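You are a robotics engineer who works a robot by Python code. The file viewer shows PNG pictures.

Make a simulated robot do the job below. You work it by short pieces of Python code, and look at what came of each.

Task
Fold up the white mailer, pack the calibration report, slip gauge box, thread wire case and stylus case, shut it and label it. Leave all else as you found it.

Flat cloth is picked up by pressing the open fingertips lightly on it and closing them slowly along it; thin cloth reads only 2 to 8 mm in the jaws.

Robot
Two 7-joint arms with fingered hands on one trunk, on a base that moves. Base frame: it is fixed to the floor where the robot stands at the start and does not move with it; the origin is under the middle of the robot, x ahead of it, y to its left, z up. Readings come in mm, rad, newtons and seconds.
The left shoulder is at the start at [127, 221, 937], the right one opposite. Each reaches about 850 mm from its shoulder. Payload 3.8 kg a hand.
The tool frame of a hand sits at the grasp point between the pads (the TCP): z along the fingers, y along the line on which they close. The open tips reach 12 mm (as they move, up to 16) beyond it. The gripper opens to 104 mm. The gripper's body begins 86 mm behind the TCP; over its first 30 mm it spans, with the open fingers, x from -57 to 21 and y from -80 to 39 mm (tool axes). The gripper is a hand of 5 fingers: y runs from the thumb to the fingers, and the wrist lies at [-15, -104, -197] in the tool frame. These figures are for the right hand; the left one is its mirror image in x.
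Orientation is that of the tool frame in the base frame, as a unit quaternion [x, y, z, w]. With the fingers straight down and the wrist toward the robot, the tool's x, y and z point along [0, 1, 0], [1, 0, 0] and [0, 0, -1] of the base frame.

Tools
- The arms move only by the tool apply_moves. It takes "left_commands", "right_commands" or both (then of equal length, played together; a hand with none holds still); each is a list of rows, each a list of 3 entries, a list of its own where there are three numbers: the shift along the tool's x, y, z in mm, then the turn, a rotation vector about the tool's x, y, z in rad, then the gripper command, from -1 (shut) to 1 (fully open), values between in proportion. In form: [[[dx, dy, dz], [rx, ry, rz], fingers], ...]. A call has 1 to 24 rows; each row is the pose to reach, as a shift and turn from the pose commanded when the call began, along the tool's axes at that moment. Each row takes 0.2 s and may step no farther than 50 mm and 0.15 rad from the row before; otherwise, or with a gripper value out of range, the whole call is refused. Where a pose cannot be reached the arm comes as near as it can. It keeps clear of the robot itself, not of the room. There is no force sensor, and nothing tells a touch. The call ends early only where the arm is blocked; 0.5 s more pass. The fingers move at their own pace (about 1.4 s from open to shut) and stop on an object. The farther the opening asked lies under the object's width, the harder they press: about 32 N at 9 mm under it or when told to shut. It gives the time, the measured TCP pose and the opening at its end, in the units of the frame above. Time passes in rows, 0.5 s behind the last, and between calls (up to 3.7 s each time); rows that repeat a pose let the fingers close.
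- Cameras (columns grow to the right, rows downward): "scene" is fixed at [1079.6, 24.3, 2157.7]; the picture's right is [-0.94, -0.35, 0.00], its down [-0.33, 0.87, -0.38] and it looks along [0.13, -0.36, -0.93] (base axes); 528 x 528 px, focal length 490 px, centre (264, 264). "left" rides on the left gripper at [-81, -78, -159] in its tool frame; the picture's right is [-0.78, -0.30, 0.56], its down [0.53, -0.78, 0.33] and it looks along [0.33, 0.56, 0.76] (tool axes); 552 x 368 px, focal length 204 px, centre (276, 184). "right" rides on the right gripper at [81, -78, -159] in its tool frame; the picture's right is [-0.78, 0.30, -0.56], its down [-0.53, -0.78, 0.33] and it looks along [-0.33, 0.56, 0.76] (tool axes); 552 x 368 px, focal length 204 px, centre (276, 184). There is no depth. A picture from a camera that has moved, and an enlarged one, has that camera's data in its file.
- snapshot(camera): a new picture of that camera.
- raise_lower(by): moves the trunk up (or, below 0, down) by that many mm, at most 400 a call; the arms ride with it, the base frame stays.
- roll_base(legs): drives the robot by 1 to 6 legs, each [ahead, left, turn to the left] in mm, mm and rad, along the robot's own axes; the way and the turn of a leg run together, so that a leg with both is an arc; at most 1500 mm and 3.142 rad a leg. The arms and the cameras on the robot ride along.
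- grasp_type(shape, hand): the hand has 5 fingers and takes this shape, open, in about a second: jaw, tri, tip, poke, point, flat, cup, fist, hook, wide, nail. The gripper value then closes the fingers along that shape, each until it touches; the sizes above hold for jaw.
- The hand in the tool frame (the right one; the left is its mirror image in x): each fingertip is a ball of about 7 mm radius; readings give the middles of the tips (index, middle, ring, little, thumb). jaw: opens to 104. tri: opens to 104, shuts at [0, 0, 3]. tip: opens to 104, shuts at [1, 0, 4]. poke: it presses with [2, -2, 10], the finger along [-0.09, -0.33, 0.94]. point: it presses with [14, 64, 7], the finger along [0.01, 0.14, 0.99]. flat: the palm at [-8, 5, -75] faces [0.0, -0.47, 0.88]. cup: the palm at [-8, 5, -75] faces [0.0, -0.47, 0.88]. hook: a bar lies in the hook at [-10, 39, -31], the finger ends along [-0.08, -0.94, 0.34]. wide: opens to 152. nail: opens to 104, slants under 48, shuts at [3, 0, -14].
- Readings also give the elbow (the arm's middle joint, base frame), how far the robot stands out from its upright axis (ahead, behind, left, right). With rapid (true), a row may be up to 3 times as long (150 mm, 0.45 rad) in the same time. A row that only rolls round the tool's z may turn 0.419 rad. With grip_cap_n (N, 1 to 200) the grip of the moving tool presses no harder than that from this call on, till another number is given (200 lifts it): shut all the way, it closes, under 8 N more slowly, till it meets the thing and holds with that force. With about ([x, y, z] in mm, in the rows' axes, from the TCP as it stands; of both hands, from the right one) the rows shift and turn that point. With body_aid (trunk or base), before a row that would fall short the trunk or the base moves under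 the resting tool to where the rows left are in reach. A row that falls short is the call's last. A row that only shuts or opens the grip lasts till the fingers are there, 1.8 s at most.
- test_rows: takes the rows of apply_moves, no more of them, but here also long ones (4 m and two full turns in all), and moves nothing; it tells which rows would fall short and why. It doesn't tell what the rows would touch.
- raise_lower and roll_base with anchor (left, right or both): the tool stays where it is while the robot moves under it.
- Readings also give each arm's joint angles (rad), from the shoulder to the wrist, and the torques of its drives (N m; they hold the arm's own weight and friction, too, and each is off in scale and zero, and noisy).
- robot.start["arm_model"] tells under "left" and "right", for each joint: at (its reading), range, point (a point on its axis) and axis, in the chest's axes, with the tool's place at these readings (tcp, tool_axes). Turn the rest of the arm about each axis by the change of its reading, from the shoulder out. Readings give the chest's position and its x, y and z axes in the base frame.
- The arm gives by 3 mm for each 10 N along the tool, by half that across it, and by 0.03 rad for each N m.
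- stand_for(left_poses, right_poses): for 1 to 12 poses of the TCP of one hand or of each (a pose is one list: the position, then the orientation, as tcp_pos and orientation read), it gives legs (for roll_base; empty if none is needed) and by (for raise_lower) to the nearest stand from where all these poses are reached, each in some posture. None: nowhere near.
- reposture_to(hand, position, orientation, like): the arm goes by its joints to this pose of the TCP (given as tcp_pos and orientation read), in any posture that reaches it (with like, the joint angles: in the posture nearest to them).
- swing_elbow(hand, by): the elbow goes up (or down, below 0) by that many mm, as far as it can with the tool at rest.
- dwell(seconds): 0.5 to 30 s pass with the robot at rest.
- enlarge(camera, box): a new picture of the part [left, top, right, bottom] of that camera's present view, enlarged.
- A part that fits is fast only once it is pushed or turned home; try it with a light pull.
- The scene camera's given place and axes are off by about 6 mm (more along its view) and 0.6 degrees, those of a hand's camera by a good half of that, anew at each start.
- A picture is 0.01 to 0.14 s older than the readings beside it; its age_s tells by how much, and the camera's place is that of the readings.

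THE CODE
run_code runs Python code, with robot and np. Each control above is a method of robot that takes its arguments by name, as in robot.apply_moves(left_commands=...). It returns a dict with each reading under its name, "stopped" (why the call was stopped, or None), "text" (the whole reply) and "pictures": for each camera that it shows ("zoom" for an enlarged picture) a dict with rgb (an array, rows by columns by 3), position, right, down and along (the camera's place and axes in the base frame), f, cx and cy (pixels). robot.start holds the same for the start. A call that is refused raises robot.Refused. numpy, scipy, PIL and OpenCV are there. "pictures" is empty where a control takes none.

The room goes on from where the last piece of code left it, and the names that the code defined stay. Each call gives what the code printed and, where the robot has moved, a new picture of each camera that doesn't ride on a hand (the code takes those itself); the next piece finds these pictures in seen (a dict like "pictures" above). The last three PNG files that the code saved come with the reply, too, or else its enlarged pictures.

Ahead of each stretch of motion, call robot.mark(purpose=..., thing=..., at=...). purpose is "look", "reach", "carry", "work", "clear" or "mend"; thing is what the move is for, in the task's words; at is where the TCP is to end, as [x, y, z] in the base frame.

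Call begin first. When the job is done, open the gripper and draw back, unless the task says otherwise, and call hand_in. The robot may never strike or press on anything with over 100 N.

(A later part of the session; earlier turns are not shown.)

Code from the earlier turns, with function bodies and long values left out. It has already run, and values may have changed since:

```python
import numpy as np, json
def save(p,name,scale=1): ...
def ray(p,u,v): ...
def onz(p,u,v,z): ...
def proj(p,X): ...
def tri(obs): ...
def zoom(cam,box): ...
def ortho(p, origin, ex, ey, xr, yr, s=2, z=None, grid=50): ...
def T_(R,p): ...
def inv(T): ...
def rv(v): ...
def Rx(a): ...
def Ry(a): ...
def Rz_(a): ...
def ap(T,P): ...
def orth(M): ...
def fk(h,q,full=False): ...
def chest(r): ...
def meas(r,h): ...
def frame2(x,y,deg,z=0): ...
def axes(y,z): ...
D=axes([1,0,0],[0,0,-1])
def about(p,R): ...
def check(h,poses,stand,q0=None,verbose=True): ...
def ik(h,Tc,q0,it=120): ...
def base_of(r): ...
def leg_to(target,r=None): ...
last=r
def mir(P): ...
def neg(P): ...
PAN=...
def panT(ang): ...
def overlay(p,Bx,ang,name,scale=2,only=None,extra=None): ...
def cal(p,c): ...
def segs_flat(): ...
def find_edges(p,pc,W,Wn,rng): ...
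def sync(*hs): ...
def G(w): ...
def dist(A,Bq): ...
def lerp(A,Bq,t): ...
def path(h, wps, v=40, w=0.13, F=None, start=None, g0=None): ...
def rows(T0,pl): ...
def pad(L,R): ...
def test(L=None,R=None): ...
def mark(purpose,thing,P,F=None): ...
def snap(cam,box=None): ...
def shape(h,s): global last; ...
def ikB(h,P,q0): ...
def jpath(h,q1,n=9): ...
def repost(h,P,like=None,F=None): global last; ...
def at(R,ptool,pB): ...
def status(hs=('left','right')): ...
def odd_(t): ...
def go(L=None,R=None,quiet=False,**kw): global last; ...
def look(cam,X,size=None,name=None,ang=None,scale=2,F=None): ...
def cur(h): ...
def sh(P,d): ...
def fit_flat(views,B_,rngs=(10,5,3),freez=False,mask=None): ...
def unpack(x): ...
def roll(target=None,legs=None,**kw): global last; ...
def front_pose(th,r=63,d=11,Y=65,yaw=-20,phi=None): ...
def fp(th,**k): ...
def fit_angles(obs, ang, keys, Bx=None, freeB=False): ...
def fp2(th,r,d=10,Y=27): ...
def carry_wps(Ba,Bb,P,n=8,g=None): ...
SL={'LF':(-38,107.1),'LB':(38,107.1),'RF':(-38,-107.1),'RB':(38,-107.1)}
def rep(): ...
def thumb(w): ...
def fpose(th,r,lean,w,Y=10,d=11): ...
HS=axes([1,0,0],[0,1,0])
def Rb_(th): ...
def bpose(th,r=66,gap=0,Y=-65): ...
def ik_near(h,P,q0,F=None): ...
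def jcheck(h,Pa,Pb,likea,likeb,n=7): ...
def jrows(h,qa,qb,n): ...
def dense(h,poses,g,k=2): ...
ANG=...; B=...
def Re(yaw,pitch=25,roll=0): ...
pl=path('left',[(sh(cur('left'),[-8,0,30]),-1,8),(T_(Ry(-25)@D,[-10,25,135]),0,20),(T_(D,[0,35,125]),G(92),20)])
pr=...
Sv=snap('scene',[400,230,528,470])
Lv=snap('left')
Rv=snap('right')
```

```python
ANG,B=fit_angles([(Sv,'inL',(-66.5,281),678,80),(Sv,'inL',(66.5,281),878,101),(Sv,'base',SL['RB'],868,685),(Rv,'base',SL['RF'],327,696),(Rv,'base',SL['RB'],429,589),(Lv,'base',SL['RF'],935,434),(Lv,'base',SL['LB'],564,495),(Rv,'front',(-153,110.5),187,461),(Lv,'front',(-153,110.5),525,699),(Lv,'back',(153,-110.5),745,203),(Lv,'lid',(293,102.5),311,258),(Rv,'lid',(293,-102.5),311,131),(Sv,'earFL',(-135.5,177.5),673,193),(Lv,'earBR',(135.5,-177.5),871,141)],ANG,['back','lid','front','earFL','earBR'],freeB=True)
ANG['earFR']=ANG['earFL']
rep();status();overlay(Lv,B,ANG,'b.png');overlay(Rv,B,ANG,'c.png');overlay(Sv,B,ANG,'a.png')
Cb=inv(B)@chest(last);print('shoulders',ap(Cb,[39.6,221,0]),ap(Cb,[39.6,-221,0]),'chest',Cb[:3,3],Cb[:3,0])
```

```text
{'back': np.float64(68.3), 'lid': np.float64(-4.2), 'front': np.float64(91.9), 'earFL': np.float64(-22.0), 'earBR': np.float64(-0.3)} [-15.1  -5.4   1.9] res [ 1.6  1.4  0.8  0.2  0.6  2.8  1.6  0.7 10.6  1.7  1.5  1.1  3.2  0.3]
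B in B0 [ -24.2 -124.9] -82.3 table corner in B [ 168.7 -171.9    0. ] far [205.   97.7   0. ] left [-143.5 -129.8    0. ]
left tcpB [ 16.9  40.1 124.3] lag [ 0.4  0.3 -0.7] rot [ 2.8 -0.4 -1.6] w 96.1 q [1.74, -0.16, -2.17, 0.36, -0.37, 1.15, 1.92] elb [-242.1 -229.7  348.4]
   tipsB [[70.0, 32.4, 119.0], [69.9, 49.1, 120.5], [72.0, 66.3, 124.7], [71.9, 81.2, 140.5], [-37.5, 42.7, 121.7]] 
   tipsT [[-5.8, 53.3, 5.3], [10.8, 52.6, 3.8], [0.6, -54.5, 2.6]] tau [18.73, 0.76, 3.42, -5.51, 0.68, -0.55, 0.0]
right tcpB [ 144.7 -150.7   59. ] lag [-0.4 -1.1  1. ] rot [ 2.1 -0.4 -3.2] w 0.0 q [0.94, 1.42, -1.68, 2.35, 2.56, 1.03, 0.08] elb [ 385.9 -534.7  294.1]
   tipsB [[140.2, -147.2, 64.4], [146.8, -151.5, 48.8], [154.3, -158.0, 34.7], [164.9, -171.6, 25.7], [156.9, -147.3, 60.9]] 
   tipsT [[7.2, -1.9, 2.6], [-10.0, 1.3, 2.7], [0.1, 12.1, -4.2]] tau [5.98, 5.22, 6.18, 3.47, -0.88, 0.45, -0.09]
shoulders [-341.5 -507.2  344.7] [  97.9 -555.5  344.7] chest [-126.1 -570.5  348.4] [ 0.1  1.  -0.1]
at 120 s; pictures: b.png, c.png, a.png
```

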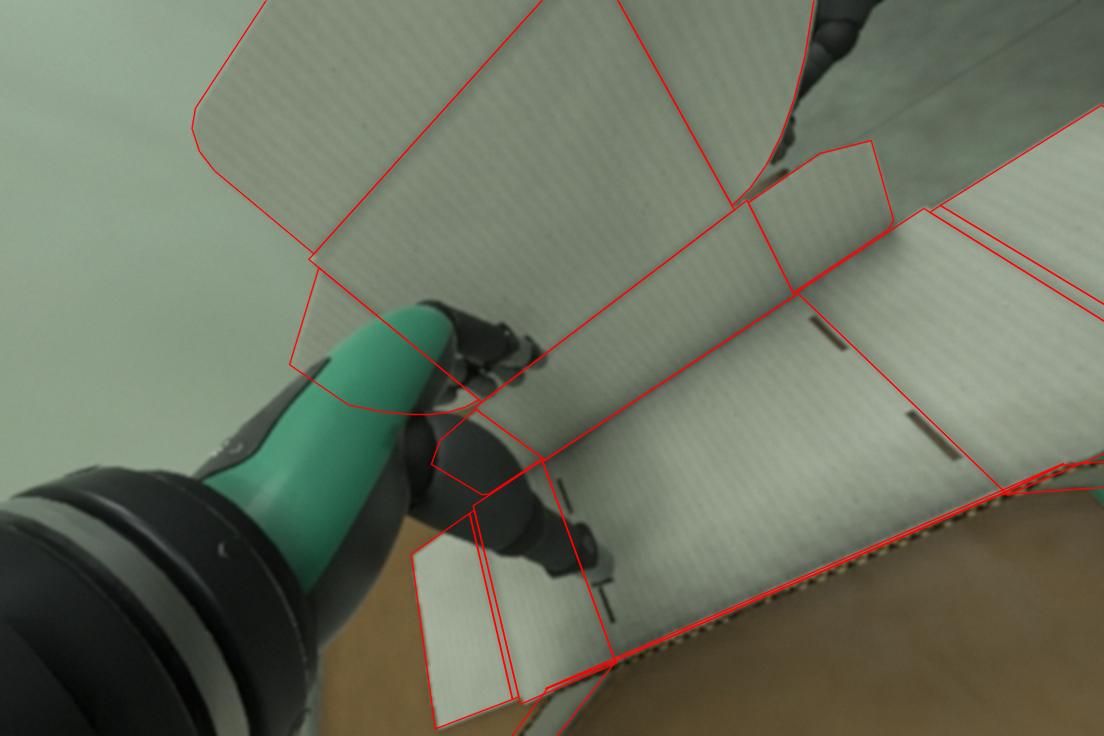

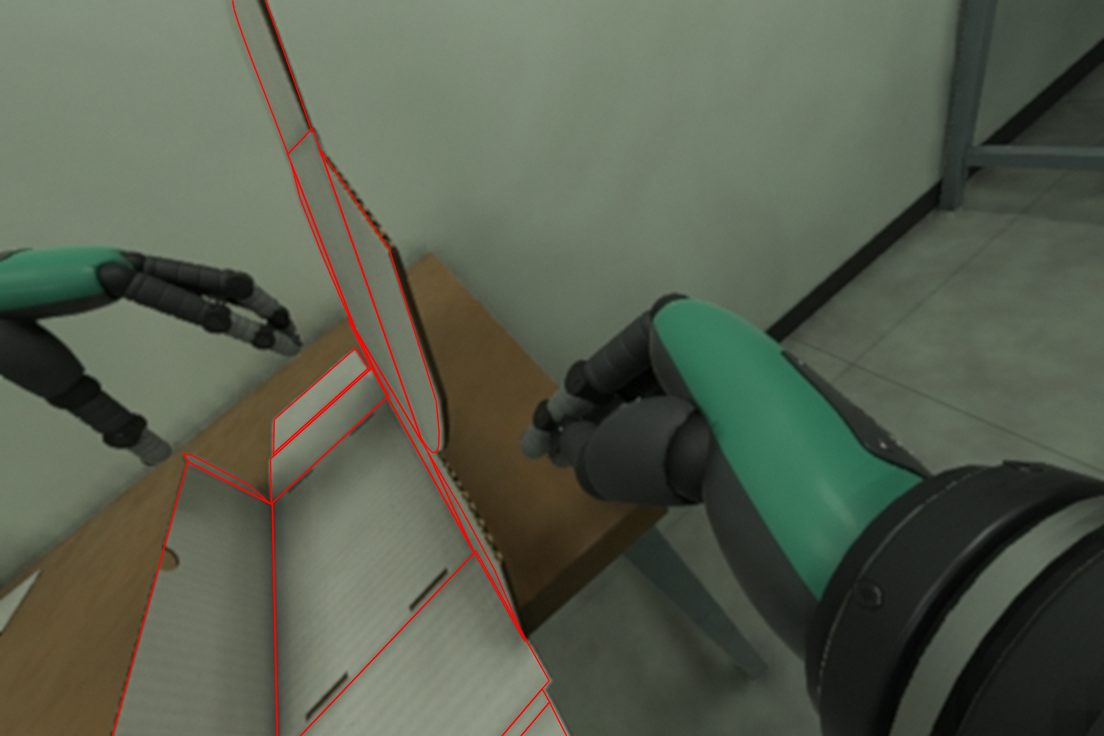

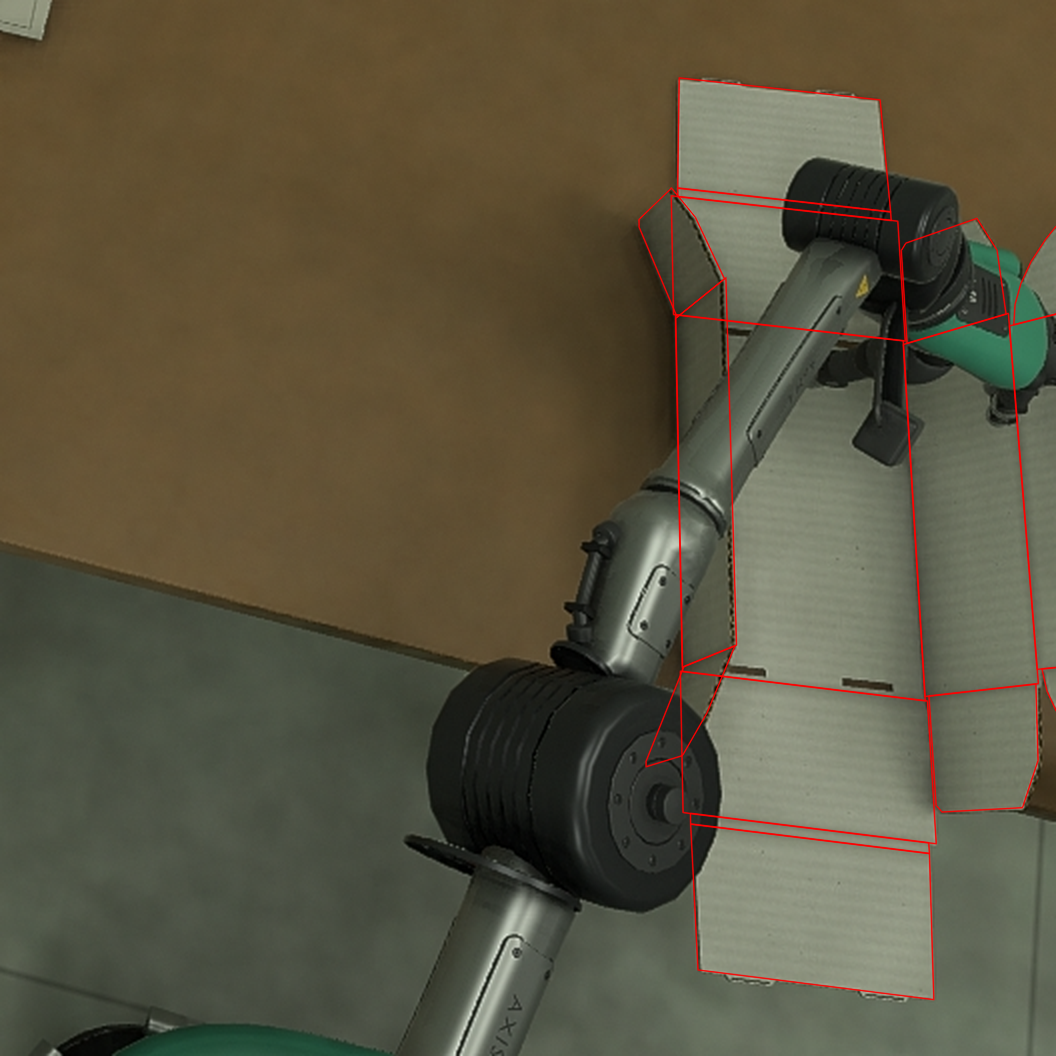

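```python
TIPS=np.array([[7.2,-1,2.6,8],[-10,1.3,2.7,8],[-27,6,0,8],[0,9,-4,9]])
def touch(panel,ang,xy,R,gap=0,tips=None,hand='right'):
    # TCP pose with orientation R whose foremost tip touches the panel's outer face, TCP over flat point xy
    Tp=panT(ang)[panel];n=Tp[:3,2];t=(TIPS if tips is None else tips).copy()
    if hand=='left': t[:,0]*=-1
    h=((t[:,:3]@R.T)@n+t[:,3]).max()
    return T_(R,ap(Tp,[*xy,-3])-n*(h+gap))
def ear_wps(panel,sx,sy,als,ws,ss,Rs,hand='right',v=14,gaps=None):
    return [(touch(panel,dict(ANG,**{panel:a}),(sx*(72+w),sy*(110+s)),R,gap=0 if gaps is None else g,hand=hand),-1,v) for a,w,s,R,g in zip(als,ws,ss,Rs,gaps or als)]
als=[0,25,50,75,100,125,145,160]
wpB=ear_wps('earBR',1,-1,als,[46,42,38,34,34,34,36,38],[52,52,50,50,50,50,50,50],[Re(y,35) for y in(36,34,28,20,10,0,-8,-10)])
for w in wpB: print(w[0][:3,3],'little',ap(w[0],[-43,10,-12]),'knuckle',ap(w[0],[0,45,-75]),'thumbbase',ap(w[0],[0,-58,-70]))
Ph=T_(D,[4,35,11])
pl=path('left',[(T_(D,[6,35,95]),G(88),25),(T_(D,[5,35,24]),G(88),25),(T_(D,[4,35,15]),G(92),6),(Ph,None,2.5)])
pr=path('right',[(sh(wpB[0][0],[14,0,0]),-1,8)])
test(pl,pr);test(pl,path('right',wpB))
mark('reach','white mailer',Ph)
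go(pl,pr)
Lv=snap('left');Rv=snap('right');overlay(Lv,B,ANG,'b.png');overlay(Rv,B,ANG,'c.png')
```

```text
[ 104.6 -162.    39.3] little [ 133. -184.   11.] knuckle [ 177.1 -185.3   82.3] thumbbase [  91.4 -242.5   79.5]
[  82.4 -164.8   43.9] little [ 109.9 -187.8   15.5] knuckle [ 154.  -190.5   86.9] thumbbase [  66.3 -244.7   84. ]
[  61.4 -156.1   47.9] little [  86.4 -181.8   19.6] knuckle [ 129.9 -189.2   91. ] thumbbase [  37.1 -233.9   88.1]
[  43.9 -139.9   50.6] little [  65.1 -168.9   22.2] knuckle [ 107.2 -182.2   93.6] thumbbase [   9.  -213.6   90.7]
[  36.2 -117.4   53.7] little [  52.1 -149.6   25.3] knuckle [  91.2 -170.    96.7] thumbbase [ -10.9 -183.9   93.8]
[ 38.7 -93.3  52.7] little [  48.7 -127.8   24.3] knuckle [  83.7 -154.8   95.7] thumbbase [ -19.3 -150.7   92.8]
[ 47.1 -77.7  51.5] little [  52.2 -113.3   23.1] knuckle [  83.2 -144.8   94.5] thumbbase [ -18.3 -126.4   91.6]
[ 55.5 -68.8  50.3] little [  59.4 -104.5   21.9] knuckle [  89.2 -137.1   93.3] thumbbase [ -11.6 -115.2   90.4]
8 rows: every row is in reach
left fingertips at the last pose, as now bent (base frame): [[606.0, -497.0, 855.0], [610.0, -514.0, 856.0], [613.0, -531.0, 860.0], [618.0, -545.0, 877.0], [711.0, -477.0, 857.0]]
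right fingertips at the last pose, as now bent (base frame): [[504.0, -328.0, 894.0], [495.0, -324.0, 880.0], [484.0, -319.0, 868.0], [469.0, -309.0, 862.0], [488.0, -333.0, 892.0]]
14 rows: every row is in reach
left fingertips at the last pose, as now bent (base frame): [[606.0, -497.0, 855.0], [610.0, -514.0, 856.0], [613.0, -531.0, 860.0], [618.0, -545.0, 877.0], [711.0, -477.0, 857.0]]
right fingertips at the last pose, as now bent (base frame): [[585.0, -407.0, 905.0], [581.0, -398.0, 891.0], [577.0, -386.0, 879.0], [574.0, -368.0, 873.0], [570.0, -399.0, 903.0]]
left tcpB [ 2.8 36.1 13.8] lag [-1.2  1.1  2.8] rot [  2.7 -13.2   0.1] w 89.1 q [1.47, -0.15, -1.81, 0.27, -0.78, 1.06, 1.86] elb [-240.3 -240.6  280. ]
   tipsB [[56.5, 30.0, 10.4], [55.5, 46.9, 10.7], [55.2, 63.8, 14.5], [56.1, 79.2, 30.7], [-51.2, 36.0, 10.6]] 
   tipsT [[-6.1, 53.6, 4.1], [10.8, 52.6, 3.8], [-0.1, -54.1, 2.5]] tau [14.67, -0.62, 2.11, -2.25, 0.03, -0.68, -0.06]
right tcpB [ 118.1 -162.9   39.2] lag [-0.5 -0.9 -0.1] rot [-1.5 -1.5  2.2] w 0.0 q [0.97, 1.37, -1.68, 2.4, 2.77, 1.06, -0.18] elb [ 379.6 -521.4  286.4]
   tipsB [[112.9, -159.0, 43.6], [121.3, -165.0, 29.5], [130.5, -173.0, 17.3], [142.7, -187.0, 11.5], [129.9, -158.5, 41.7]] 
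   tipsT [[7.2, -1.9, 2.6], [-10.0, 1.3, 2.7], [0.1, 12.1, -4.2]] tau [6.53, 4.17, 6.12, 3.22, -0.87, 0.33, -0.09]
at 123 s; pictures: scene, b.png, c.png
```

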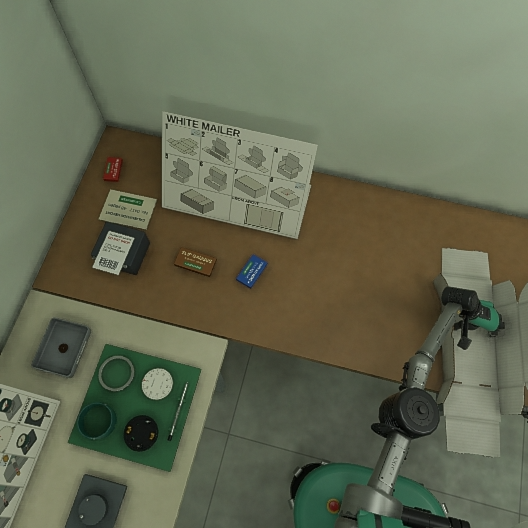

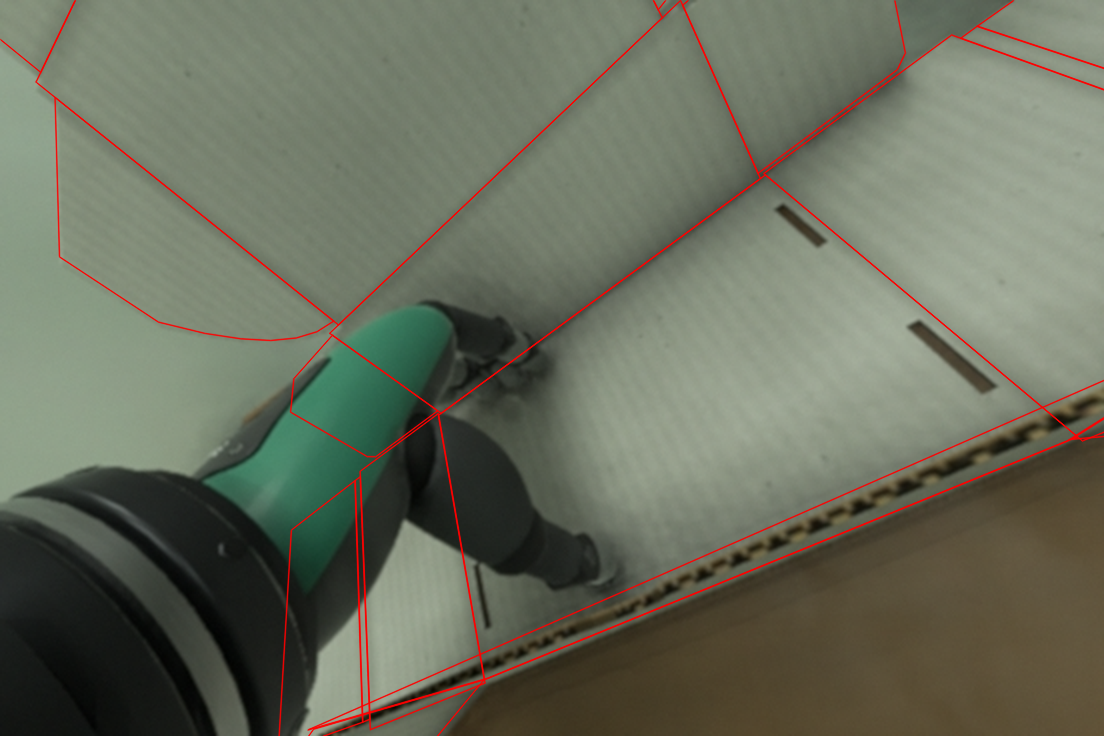

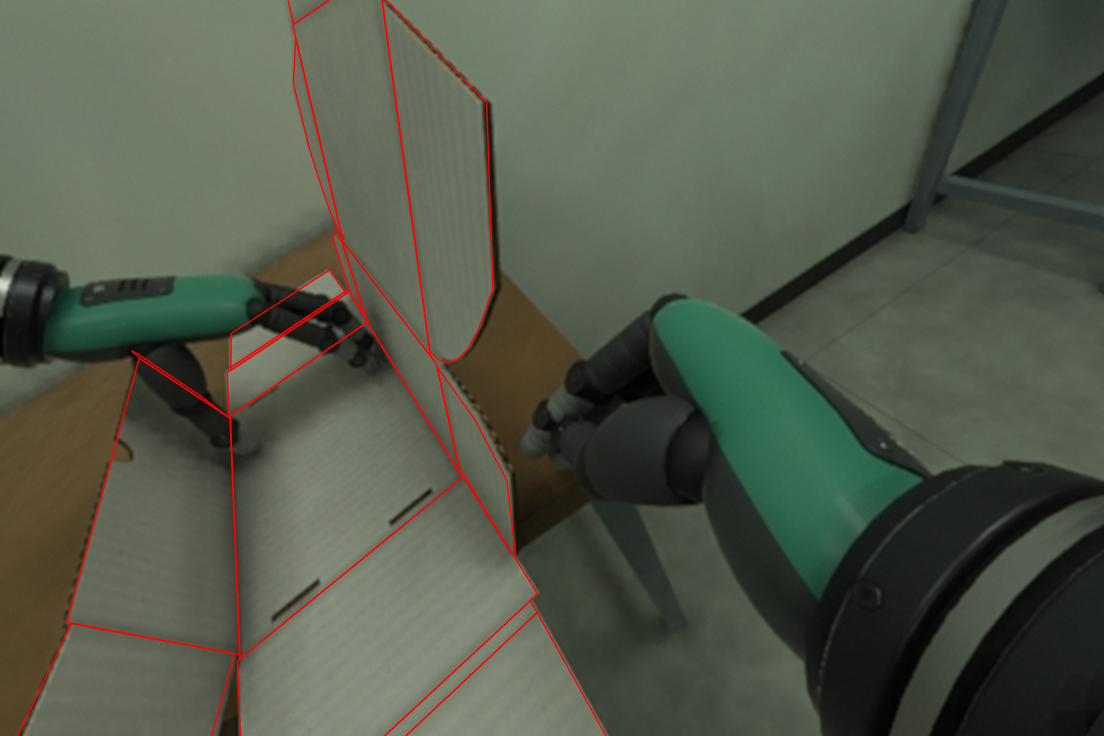

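```python
wpB=ear_wps('earBR',1,-1,als,[50,45,39,35,34,34,36,38],[52,52,51,50,50,50,50,50],[Re(y,35) for y in(36,34,28,20,10,0,-8,-10)],v=12)
mark('work','white mailer',wpB[-1][0])
go(None,path('right',wpB));status(['left'])
Lv=snap('left');Rv=snap('right');a_=dict(ANG,earBR=145,back=62);overlay(Lv,B,a_,'b.png');overlay(Rv,B,a_,'c.png')
```

```text
right tcpB [ 55.9 -71.5  51.1] lag [ 0.4 -2.7  0.8] rot [-1.7  3.   0.9] w 0.0 q [0.6, 0.34, -1.03, 1.84, 2.62, 1.96, -0.45] elb [ 187.  -412.7   99. ]
   tipsB [[56.1, -64.1, 57.1], [54.5, -74.9, 40.3], [53.8, -86.7, 29.0], [53.6, -106.1, 22.8], [64.9, -75.6, 51.6]] 
   tipsT [[9.1, -1.1, 2.5], [-10.9, -0.7, 3.3], [-1.0, 9.6, -2.3]] tau [10.21, -0.49, 4.71, 5.1, -1.13, -0.12, 0.03]
left tcpB [ 2.8 36.3 13.7] lag [-1.2  1.3  2.7] rot [  0.2 -10.    1.4] w 91.8 q [1.47, -0.15, -1.78, 0.27, -0.81, 1.06, 1.86] elb [-241.5 -238.3  283.9]
   tipsB [[55.2, 30.2, 9.6], [54.8, 47.3, 10.8], [55.1, 64.1, 14.1], [52.4, 78.8, 29.6], [-49.1, 36.4, 9.2]] 
   tipsT [[-6.2, 52.4, 4.6], [10.9, 52.0, 3.4], [0.1, -51.9, 4.0]] tau [14.62, -0.84, 1.79, -2.27, 0.02, -0.34, -0.02]
at 128 s; pictures: scene, b.png, c.png
```

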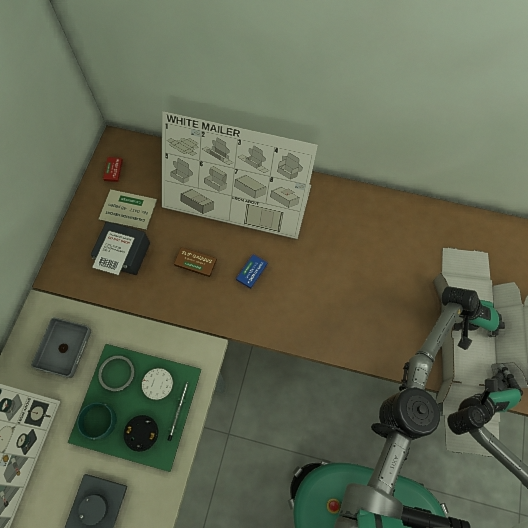

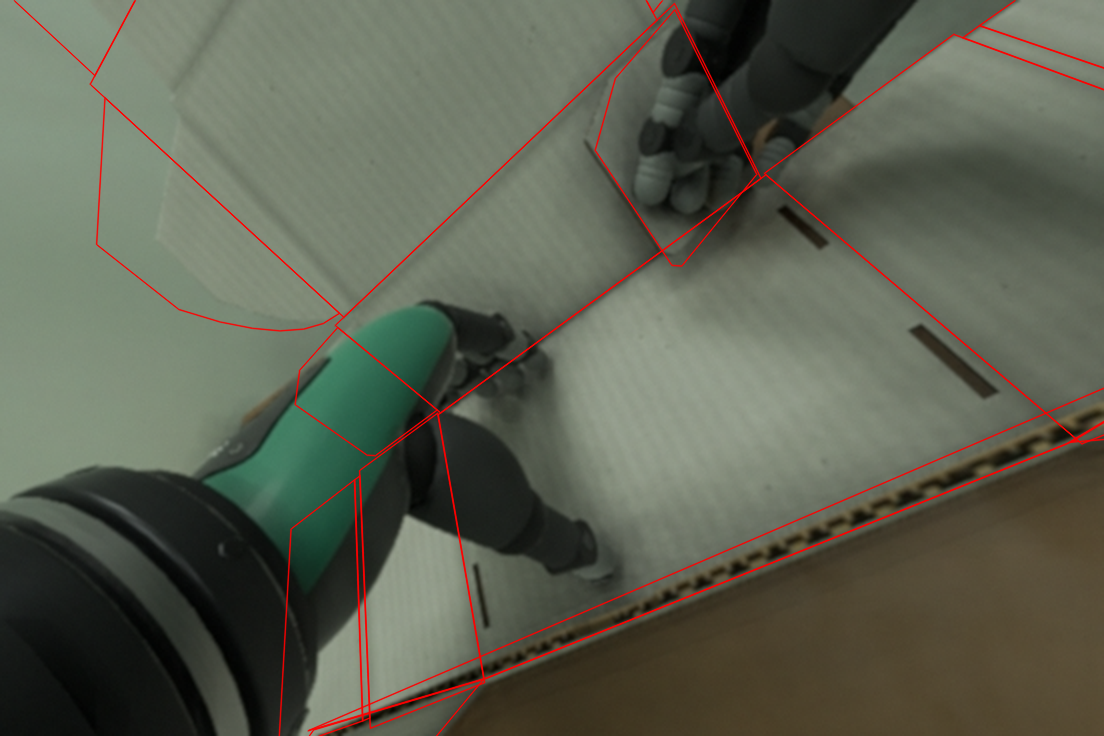

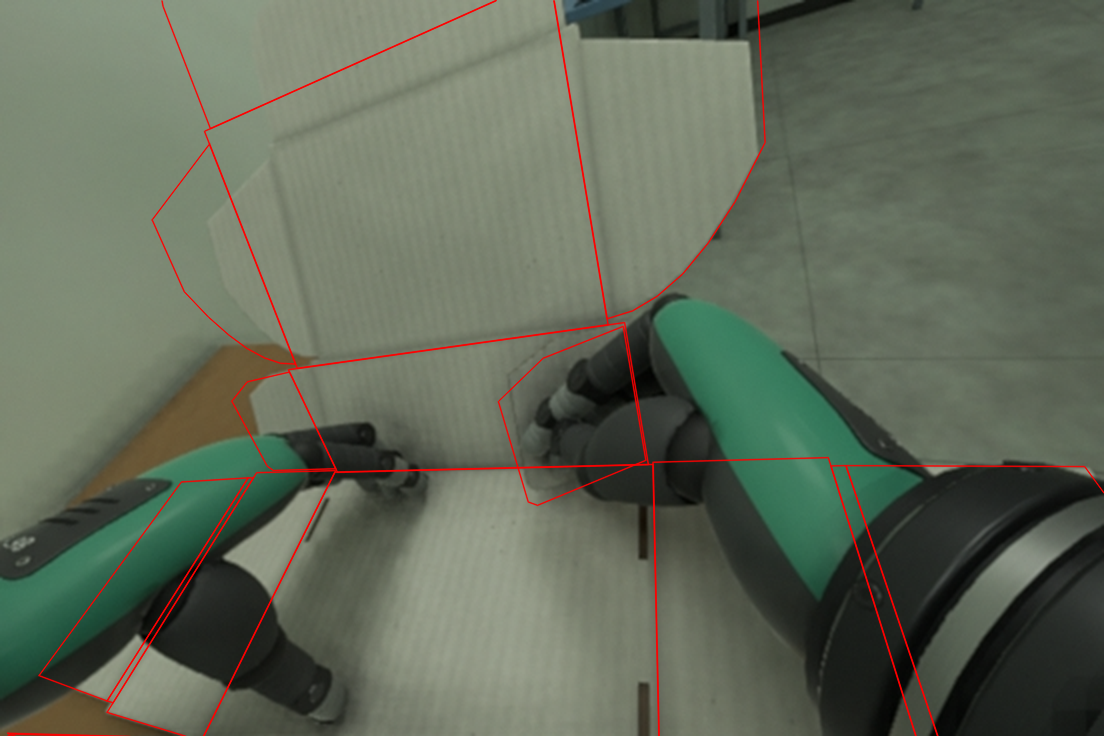

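```python
def touch_pt(panel,ang,xy,R,pt,rad,gap=0):
    Tp=panT(ang)[panel];return at(R,pt,ap(Tp,[*xy,-3-rad-gap]))
def thumb_ear(panel,sx,sy,a,w,s,R,op,gap=0): return (touch_pt(panel,dict(ANG,**{panel:a}),(sx*(72+w),sy*(110+s)),R,thumb(op),9,gap),G(op))
wpF=[thumb_ear('earFR',-1,-1,a,42,s,Re(y,32),op)+(13,) for a,s,y,op in((-22,50,0,80),(5,50,0,80),(30,50,0,78),(55,50,0,74),(80,48,0,68),(105,48,2,62),(130,48,4,62),(155,48,6,64))]
pre=[(T_(Re(-3,35),[35,-115,52]),-1,14),(T_(Re(0,33),[5,-175,50]),G(20),22),(sh(wpF[0][0],[-5,-36,0]),G(80),30),(sh(wpF[0][0],[-12,-4,0]),G(80),14)]
for w in pre+wpF: print(w[0][:3,3],'thumb',ap(w[0],thumb((w[1]+1)*52)),'index',ap(w[0],[6,(w[1]+1)*26+7,4]),'little',ap(w[0],[-43,30,-15]),'cam',ap(w[0],[81,-78,-159]))
test(None,path('right',pre));test(None,path('right',pre+wpF))
```

```text
[  35. -115.   52.] thumb [  27.1 -112.1   50.3] index [  42.3 -108.7   54.6] little [  63.  -153.5   25.4] cam [ -47.3 -194.6  209.5]
[   5. -175.   50.] thumb [ -13.  -172.5   48.4] index [  22.  -168.4   52.9] little [  35.  -211.    22.1] cam [ -73.  -264.2  204.5]
[ -57.5 -190.4   47.4] thumb [-105.5 -187.9   45.8] index [ -10.5 -183.8   50.3] little [ -27.5 -225.9   18.8] cam [-135.5 -282.3  200.3]
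[ -64.5 -158.4   47.4] thumb [-112.5 -155.9   45.8] index [ -17.5 -151.8   50.3] little [ -34.5 -193.9   18.8] cam [-142.5 -250.3  200.3]
[ -52.5 -154.4   47.4] thumb [-100.5 -151.9   45.8] index [  -5.5 -147.8   50.3] little [ -22.5 -189.9   18.8] cam [-130.5 -246.3  200.3]
[ -30.2 -163.4   46.6] thumb [ -78.2 -160.9   45. ] index [  16.8 -156.8   49.6] little [  -0.2 -198.9   18.1] cam [-108.2 -255.3  199.6]
[  -9.  -161.8   45.9] thumb [ -56.  -159.3   44.3] index [  37.  -155.3   48.9] little [  21.  -197.4   17.4] cam [ -87.  -253.8  198.8]
[   8.4 -151.1   45.2] thumb [ -36.6 -148.5   43.6] index [  52.4 -144.5   48.2] little [  38.4 -186.6   16.7] cam [ -69.6 -243.   198.2]
[  16.6 -132.7   44.9] thumb [ -25.4 -130.2   43.3] index [  57.6 -126.1   47.8] little [  46.6 -168.2   16.4] cam [ -61.4 -224.6  197.8]
[  17.9 -110.3   44.7] thumb [ -21.2 -109.2   43.1] index [  55.6 -102.5   47.7] little [  49.1 -144.8   16.2] cam [ -56.8 -204.9  197.7]
[ 12.9 -88.2  44.9] thumb [-26.2 -88.3  43.3] index [ 50.4 -78.9  47.9] little [  45.3 -121.5   16.4] cam [ -58.5 -185.3  197.8]
[  0.6 -69.9  45.3] thumb [-39.5 -71.6  43.7] index [ 38.7 -59.3  48.3] little [  34.1 -102.1   16.8] cam [ -67.4 -169.5  198.3]
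13 rows: every row is in reach
right fingertips at the last pose, as now bent (base frame): [[680.0, -292.0, 904.0], [676.0, -282.0, 888.0], [671.0, -272.0, 875.0], [663.0, -255.0, 867.0], [666.0, -285.0, 899.0]]
26 rows: every row is in reach
right fingertips at the last pose, as now bent (base frame): [[639.0, -393.0, 902.0], [634.0, -383.0, 886.0], [628.0, -374.0, 873.0], [618.0, -358.0, 866.0], [624.0, -388.0, 897.0]]
at 128 s; pictures: scene
```

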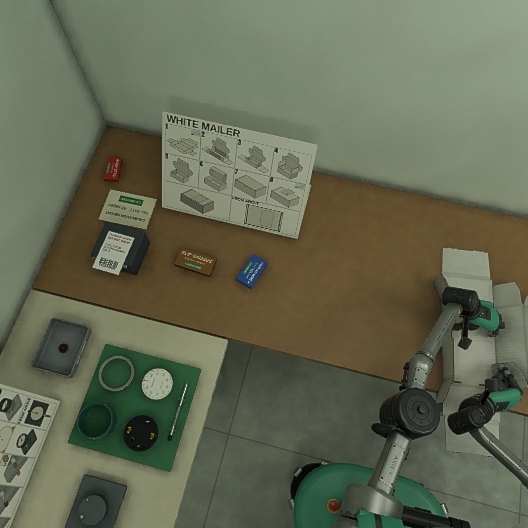

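```python
mark('reach','white mailer',pre[-1][0])
go(None,path('right',pre))
Lv=snap('left');Rv=snap('right');ANG['earBR']=78;overlay(Lv,B,ANG,'b.png');overlay(Rv,B,ANG,'c.png')
```

```text
right tcpB [ -64.4 -159.9   49.1] lag [ 0.1 -1.5  1.7] rot [ 1.9 -3.7  0.8] w 81.6 q [0.15, 0.04, -1.03, 1.94, 2.02, 1.8, -0.65] elb [  87.9 -525.3   54.6]
   tipsB [[-16.9, -152.9, 52.7], [-18.6, -161.9, 37.7], [-15.7, -174.2, 25.0], [-15.4, -195.4, 20.5], [-114.0, -158.6, 46.6]] 
   tipsT [[6.6, 47.5, 4.1], [-10.9, 45.7, 4.4], [-1.2, -49.6, 2.4]] tau [4.82, -6.06, 0.17, 5.83, -0.76, -0.74, -0.03]
at 131 s; pictures: scene, b.png, c.png
```

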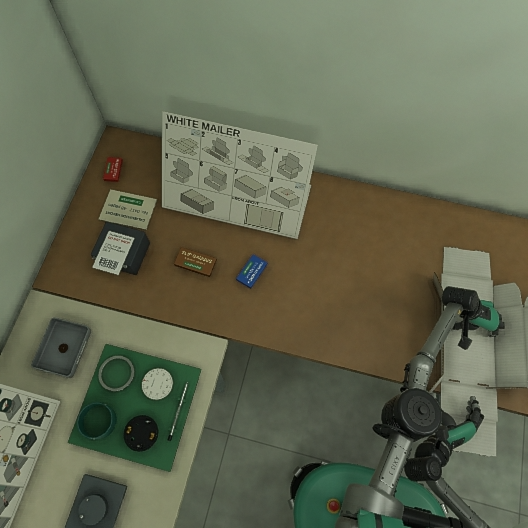

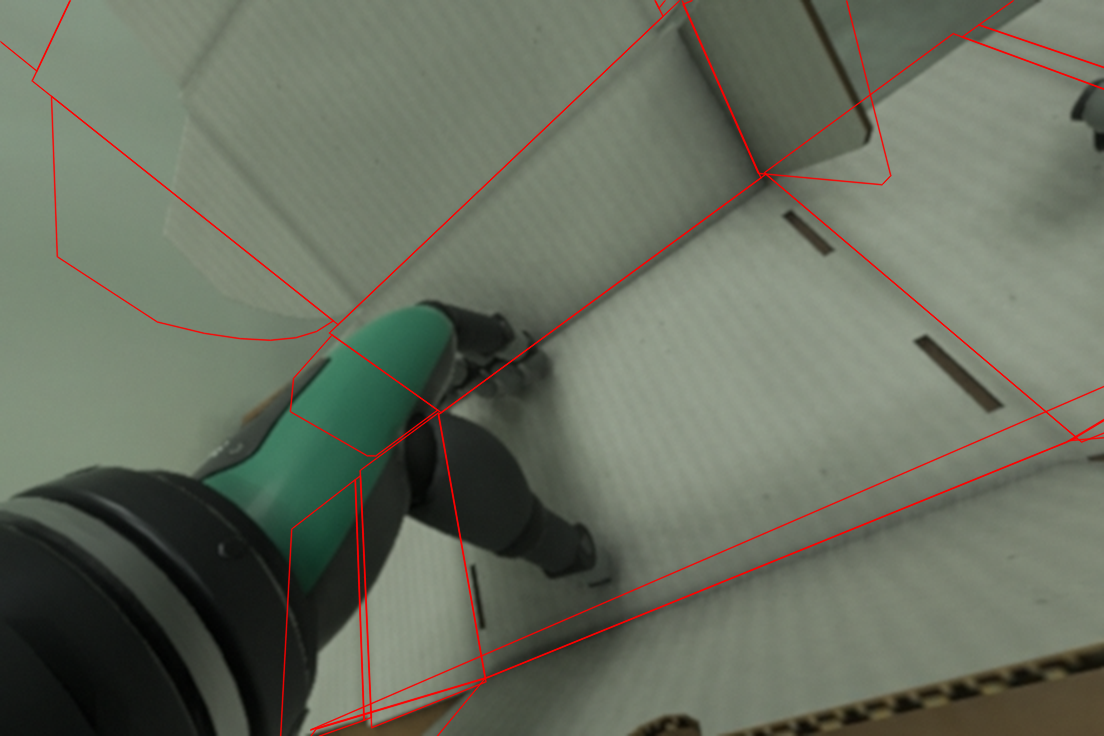

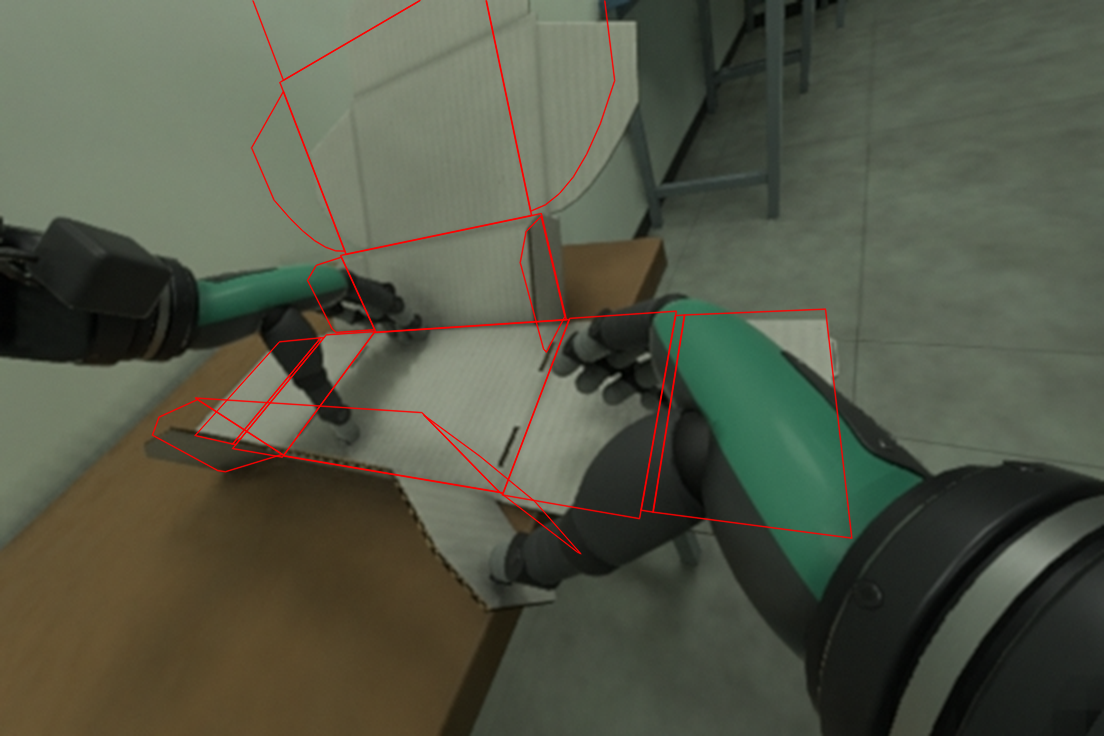

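```python
mark('mend','white mailer',[-85,-225,50])
go(None,path('right',[(sh(cur('right'),[12,-25,0]),None,15),(sh(cur('right'),[5,-62,0]),None,20)]))
Lv=snap('left');Rv=snap('right');Sv=snap('scene',[400,230,528,470]);ANG.update(back=53,front=85);overlay(Lv,B,ANG,'b.png');overlay(Rv,B,ANG,'c.png');overlay(Sv,B,ANG,'a.png')
```

```text
right tcpB [ -58.1 -221.8   46.9] lag [ 1.3 -1.4 -0.5] rot [ 1.9 -3.7  0.8] w 78.8 q [-0.01, 0.11, -1.1, 2.08, 1.9, 1.84, -0.64] elb [ 100.9 -571.1   49.3]
   tipsB [[-10.6, -214.8, 50.5], [-10.9, -223.9, 35.8], [-9.4, -236.1, 22.8], [-8.6, -256.4, 20.1], [-105.7, -219.7, 44.5]] 
   tipsT [[6.6, 47.5, 4.1], [-10.7, 47.2, 4.2], [-0.7, -47.6, 3.0]] tau [3.04, -5.35, -0.41, 5.87, -1.1, -0.17, -0.01]
at 132 s; pictures: scene, b.png, c.png, a.png
```

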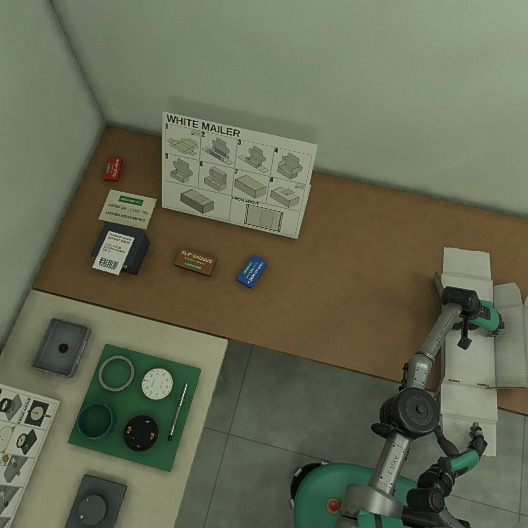

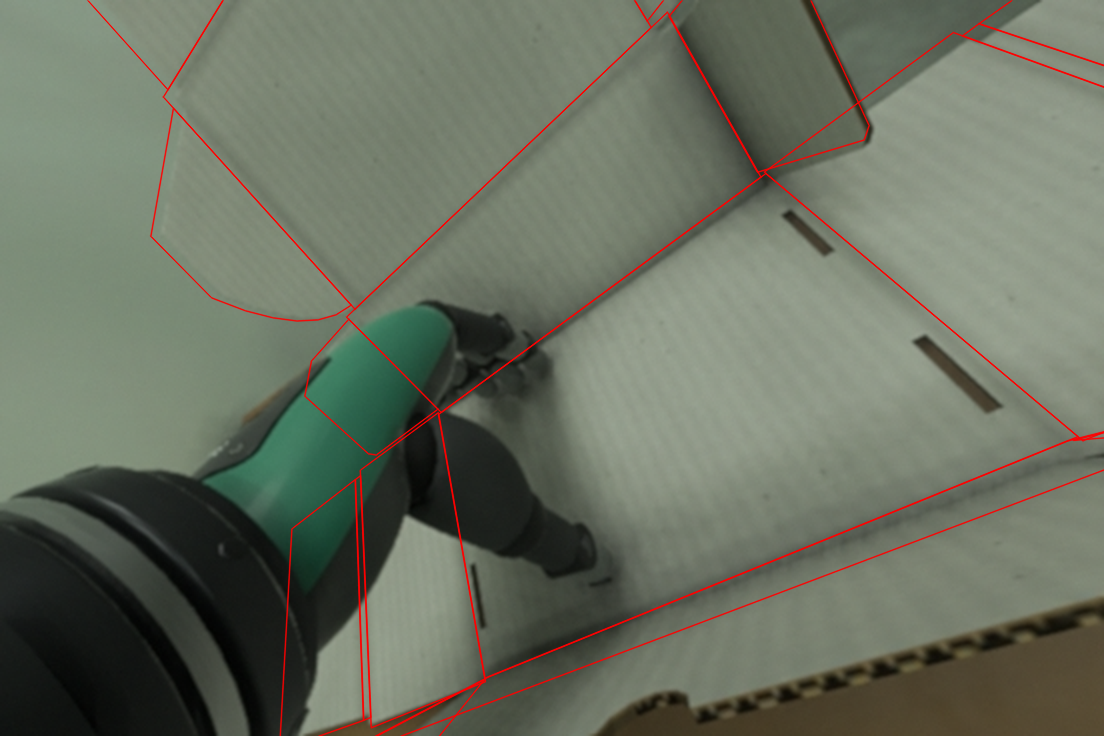

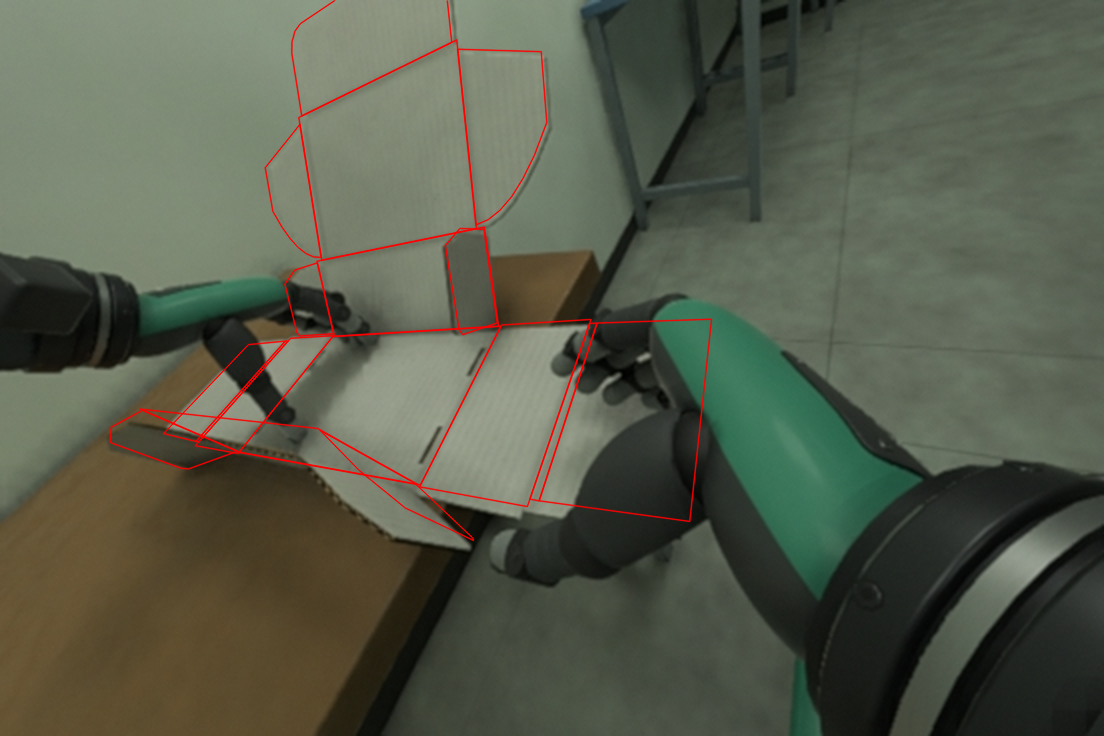

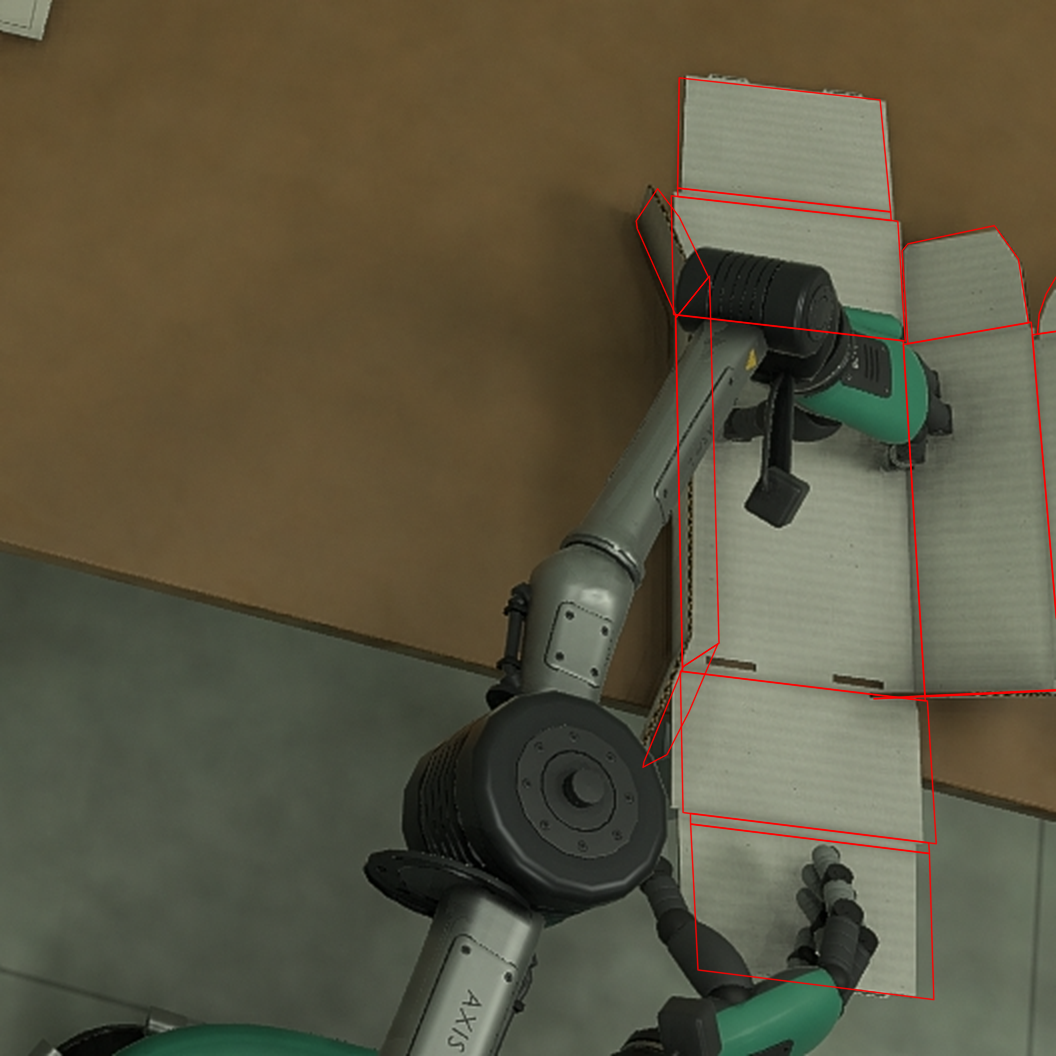

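```python
ANG['front']=74; ANG['back']=52
Lv=snap('left');Rv=snap('right')
Sv=look('scene',[40,0,30],size=200)
overlay(Lv,B,ANG,'l.png');overlay(Rv,B,ANG,'r.png');overlay(Sv,B,ANG,'s.png')
status()
for k,v in PAN.items(): print(k,v)
```

```text
left tcpB [ 3.8 35.9 13.7] lag [-0.2  0.9  2.7] rot [  1.4 -11.6   1.4] w 91.4 q [1.46, -0.15, -1.74, 0.26, -0.85, 1.07, 1.87] elb [-239.4 -239.5  283.9]
   tipsB [[56.2, 29.8, 9.7], [55.0, 46.8, 11.4], [56.1, 63.6, 14.2], [55.3, 78.8, 30.1], [-48.6, 37.1, 10.0]] 
   tipsT [[-6.2, 52.4, 4.6], [10.8, 51.2, 2.9], [1.3, -52.4, 3.1]] tau [14.95, -1.06, 2.13, -1.47, 0.13, -0.35, 0.07]
right tcpB [ -58.1 -221.8   46.9] lag [ 1.3 -1.4 -0.5] rot [ 1.9 -3.7  0.8] w 78.8 q [-0.01, 0.11, -1.1, 2.08, 1.9, 1.84, -0.64] elb [ 100.9 -571.1   49.3]
   tipsB [[-10.6, -214.8, 50.5], [-10.9, -223.9, 35.8], [-9.4, -236.1, 22.8], [-8.6, -256.4, 20.1], [-105.7, -219.7, 44.5]] 
   tipsT [[6.6, 47.5, 4.1], [-10.7, 47.2, 4.2], [-0.7, -47.6, 3.0]] tau [3.04, -5.35, -0.41, 5.87, -1.1, -0.17, -0.01]
base (None, None, None, [(72, 113), (-72, 113), (-72, -113), (72, -113)])
front ('base', (-72, 0), (0, 1), [(-72, 110.5), (-153, 110.5), (-153, -110.5), (-72, -110.5)])
back ('base', (72, 0), (0, -1), [(72, 110.5), (153, 110.5), (153, -110.5), (72, -110.5)])
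lid ('back', (153, 0), (0, -1), [(153, 102.5), (293, 102.5), (293, -102.5), (153, -102.5)])
tuck ('lid', (292, 0), (0, -1), [(293, 97.5), (350, 97.5), (359, 94.5), (366, 87.5), (369, 78), (369, -78), (366, -87.5), (359, -94.5), (350, -97.5), (293, -97.5)])
wingL ('lid', (0, 101.5), (1, 0), [(156, 102.5), (158, 115), (163, 127), (171, 139), (182, 150.5), (196, 162), (215, 174), (261, 174), (286.5, 102.5)])
wingR ('lid', (0, -101.5), (-1, 0), [(156, -102.5), (158, -115), (163, -127), (171, -139), (182, -150.5), (196, -162), (215, -174), (261, -174), (286.5, -102.5)])
earBL ('back', (0, 110), (1, 0), [(75, 110.5), (75, 173.5), (79, 177.5), (135.5, 177.5), (148.5, 152.5), (151.3, 110.5)])
earBR ('back', (0, -110), (-1, 0), [(75, -110.5), (75, -173.5), (79, -177.5), (135.5, -177.5), (148.5, -152.5), (151.3, -110.5)])
earFL ('front', (0, 110), (1, 0), [(-75, 110.5), (-75, 173.5), (-79, 177.5), (-135.5, 177.5), (-148.5, 152.5), (-151.3, 110.5)])
earFR ('front', (0, -110), (-1, 0), [(-75, -110.5), (-75, -173.5), (-79, -177.5), (-135.5, -177.5), (-148.5, -152.5), (-151.3, -110.5)])
sideL ('base', (0, 113), (1, 0), [(73.3, 113), (73.3, 195), (-73.3, 195), (-73.3, 113)])
sideR ('base', (0, -113), (-1, 0), [(73.3, -113), (73.3, -195), (-73.3, -195), (-73.3, -113)])
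spL ('sideL', (0, 195), (1, 0), [(69, 195), (69, 201), (-69, 201), (-69, 195)])
spR ('sideR', (0, -195), (-1, 0), [(69, -195), (69, -201), (-69, -201), (-69, -195)])
inL ('spL', (0, 201), (1, 0), [(69, 201), (66.5, 281), (-66.5, 281), (-69, 201)])
inR ('spR', (0, -201), (-1, 0), [(69, -201), (66.5, -281), (-66.5, -281), (-69, -201)])
at 132 s; pictures: l.png, r.png, s.png
```

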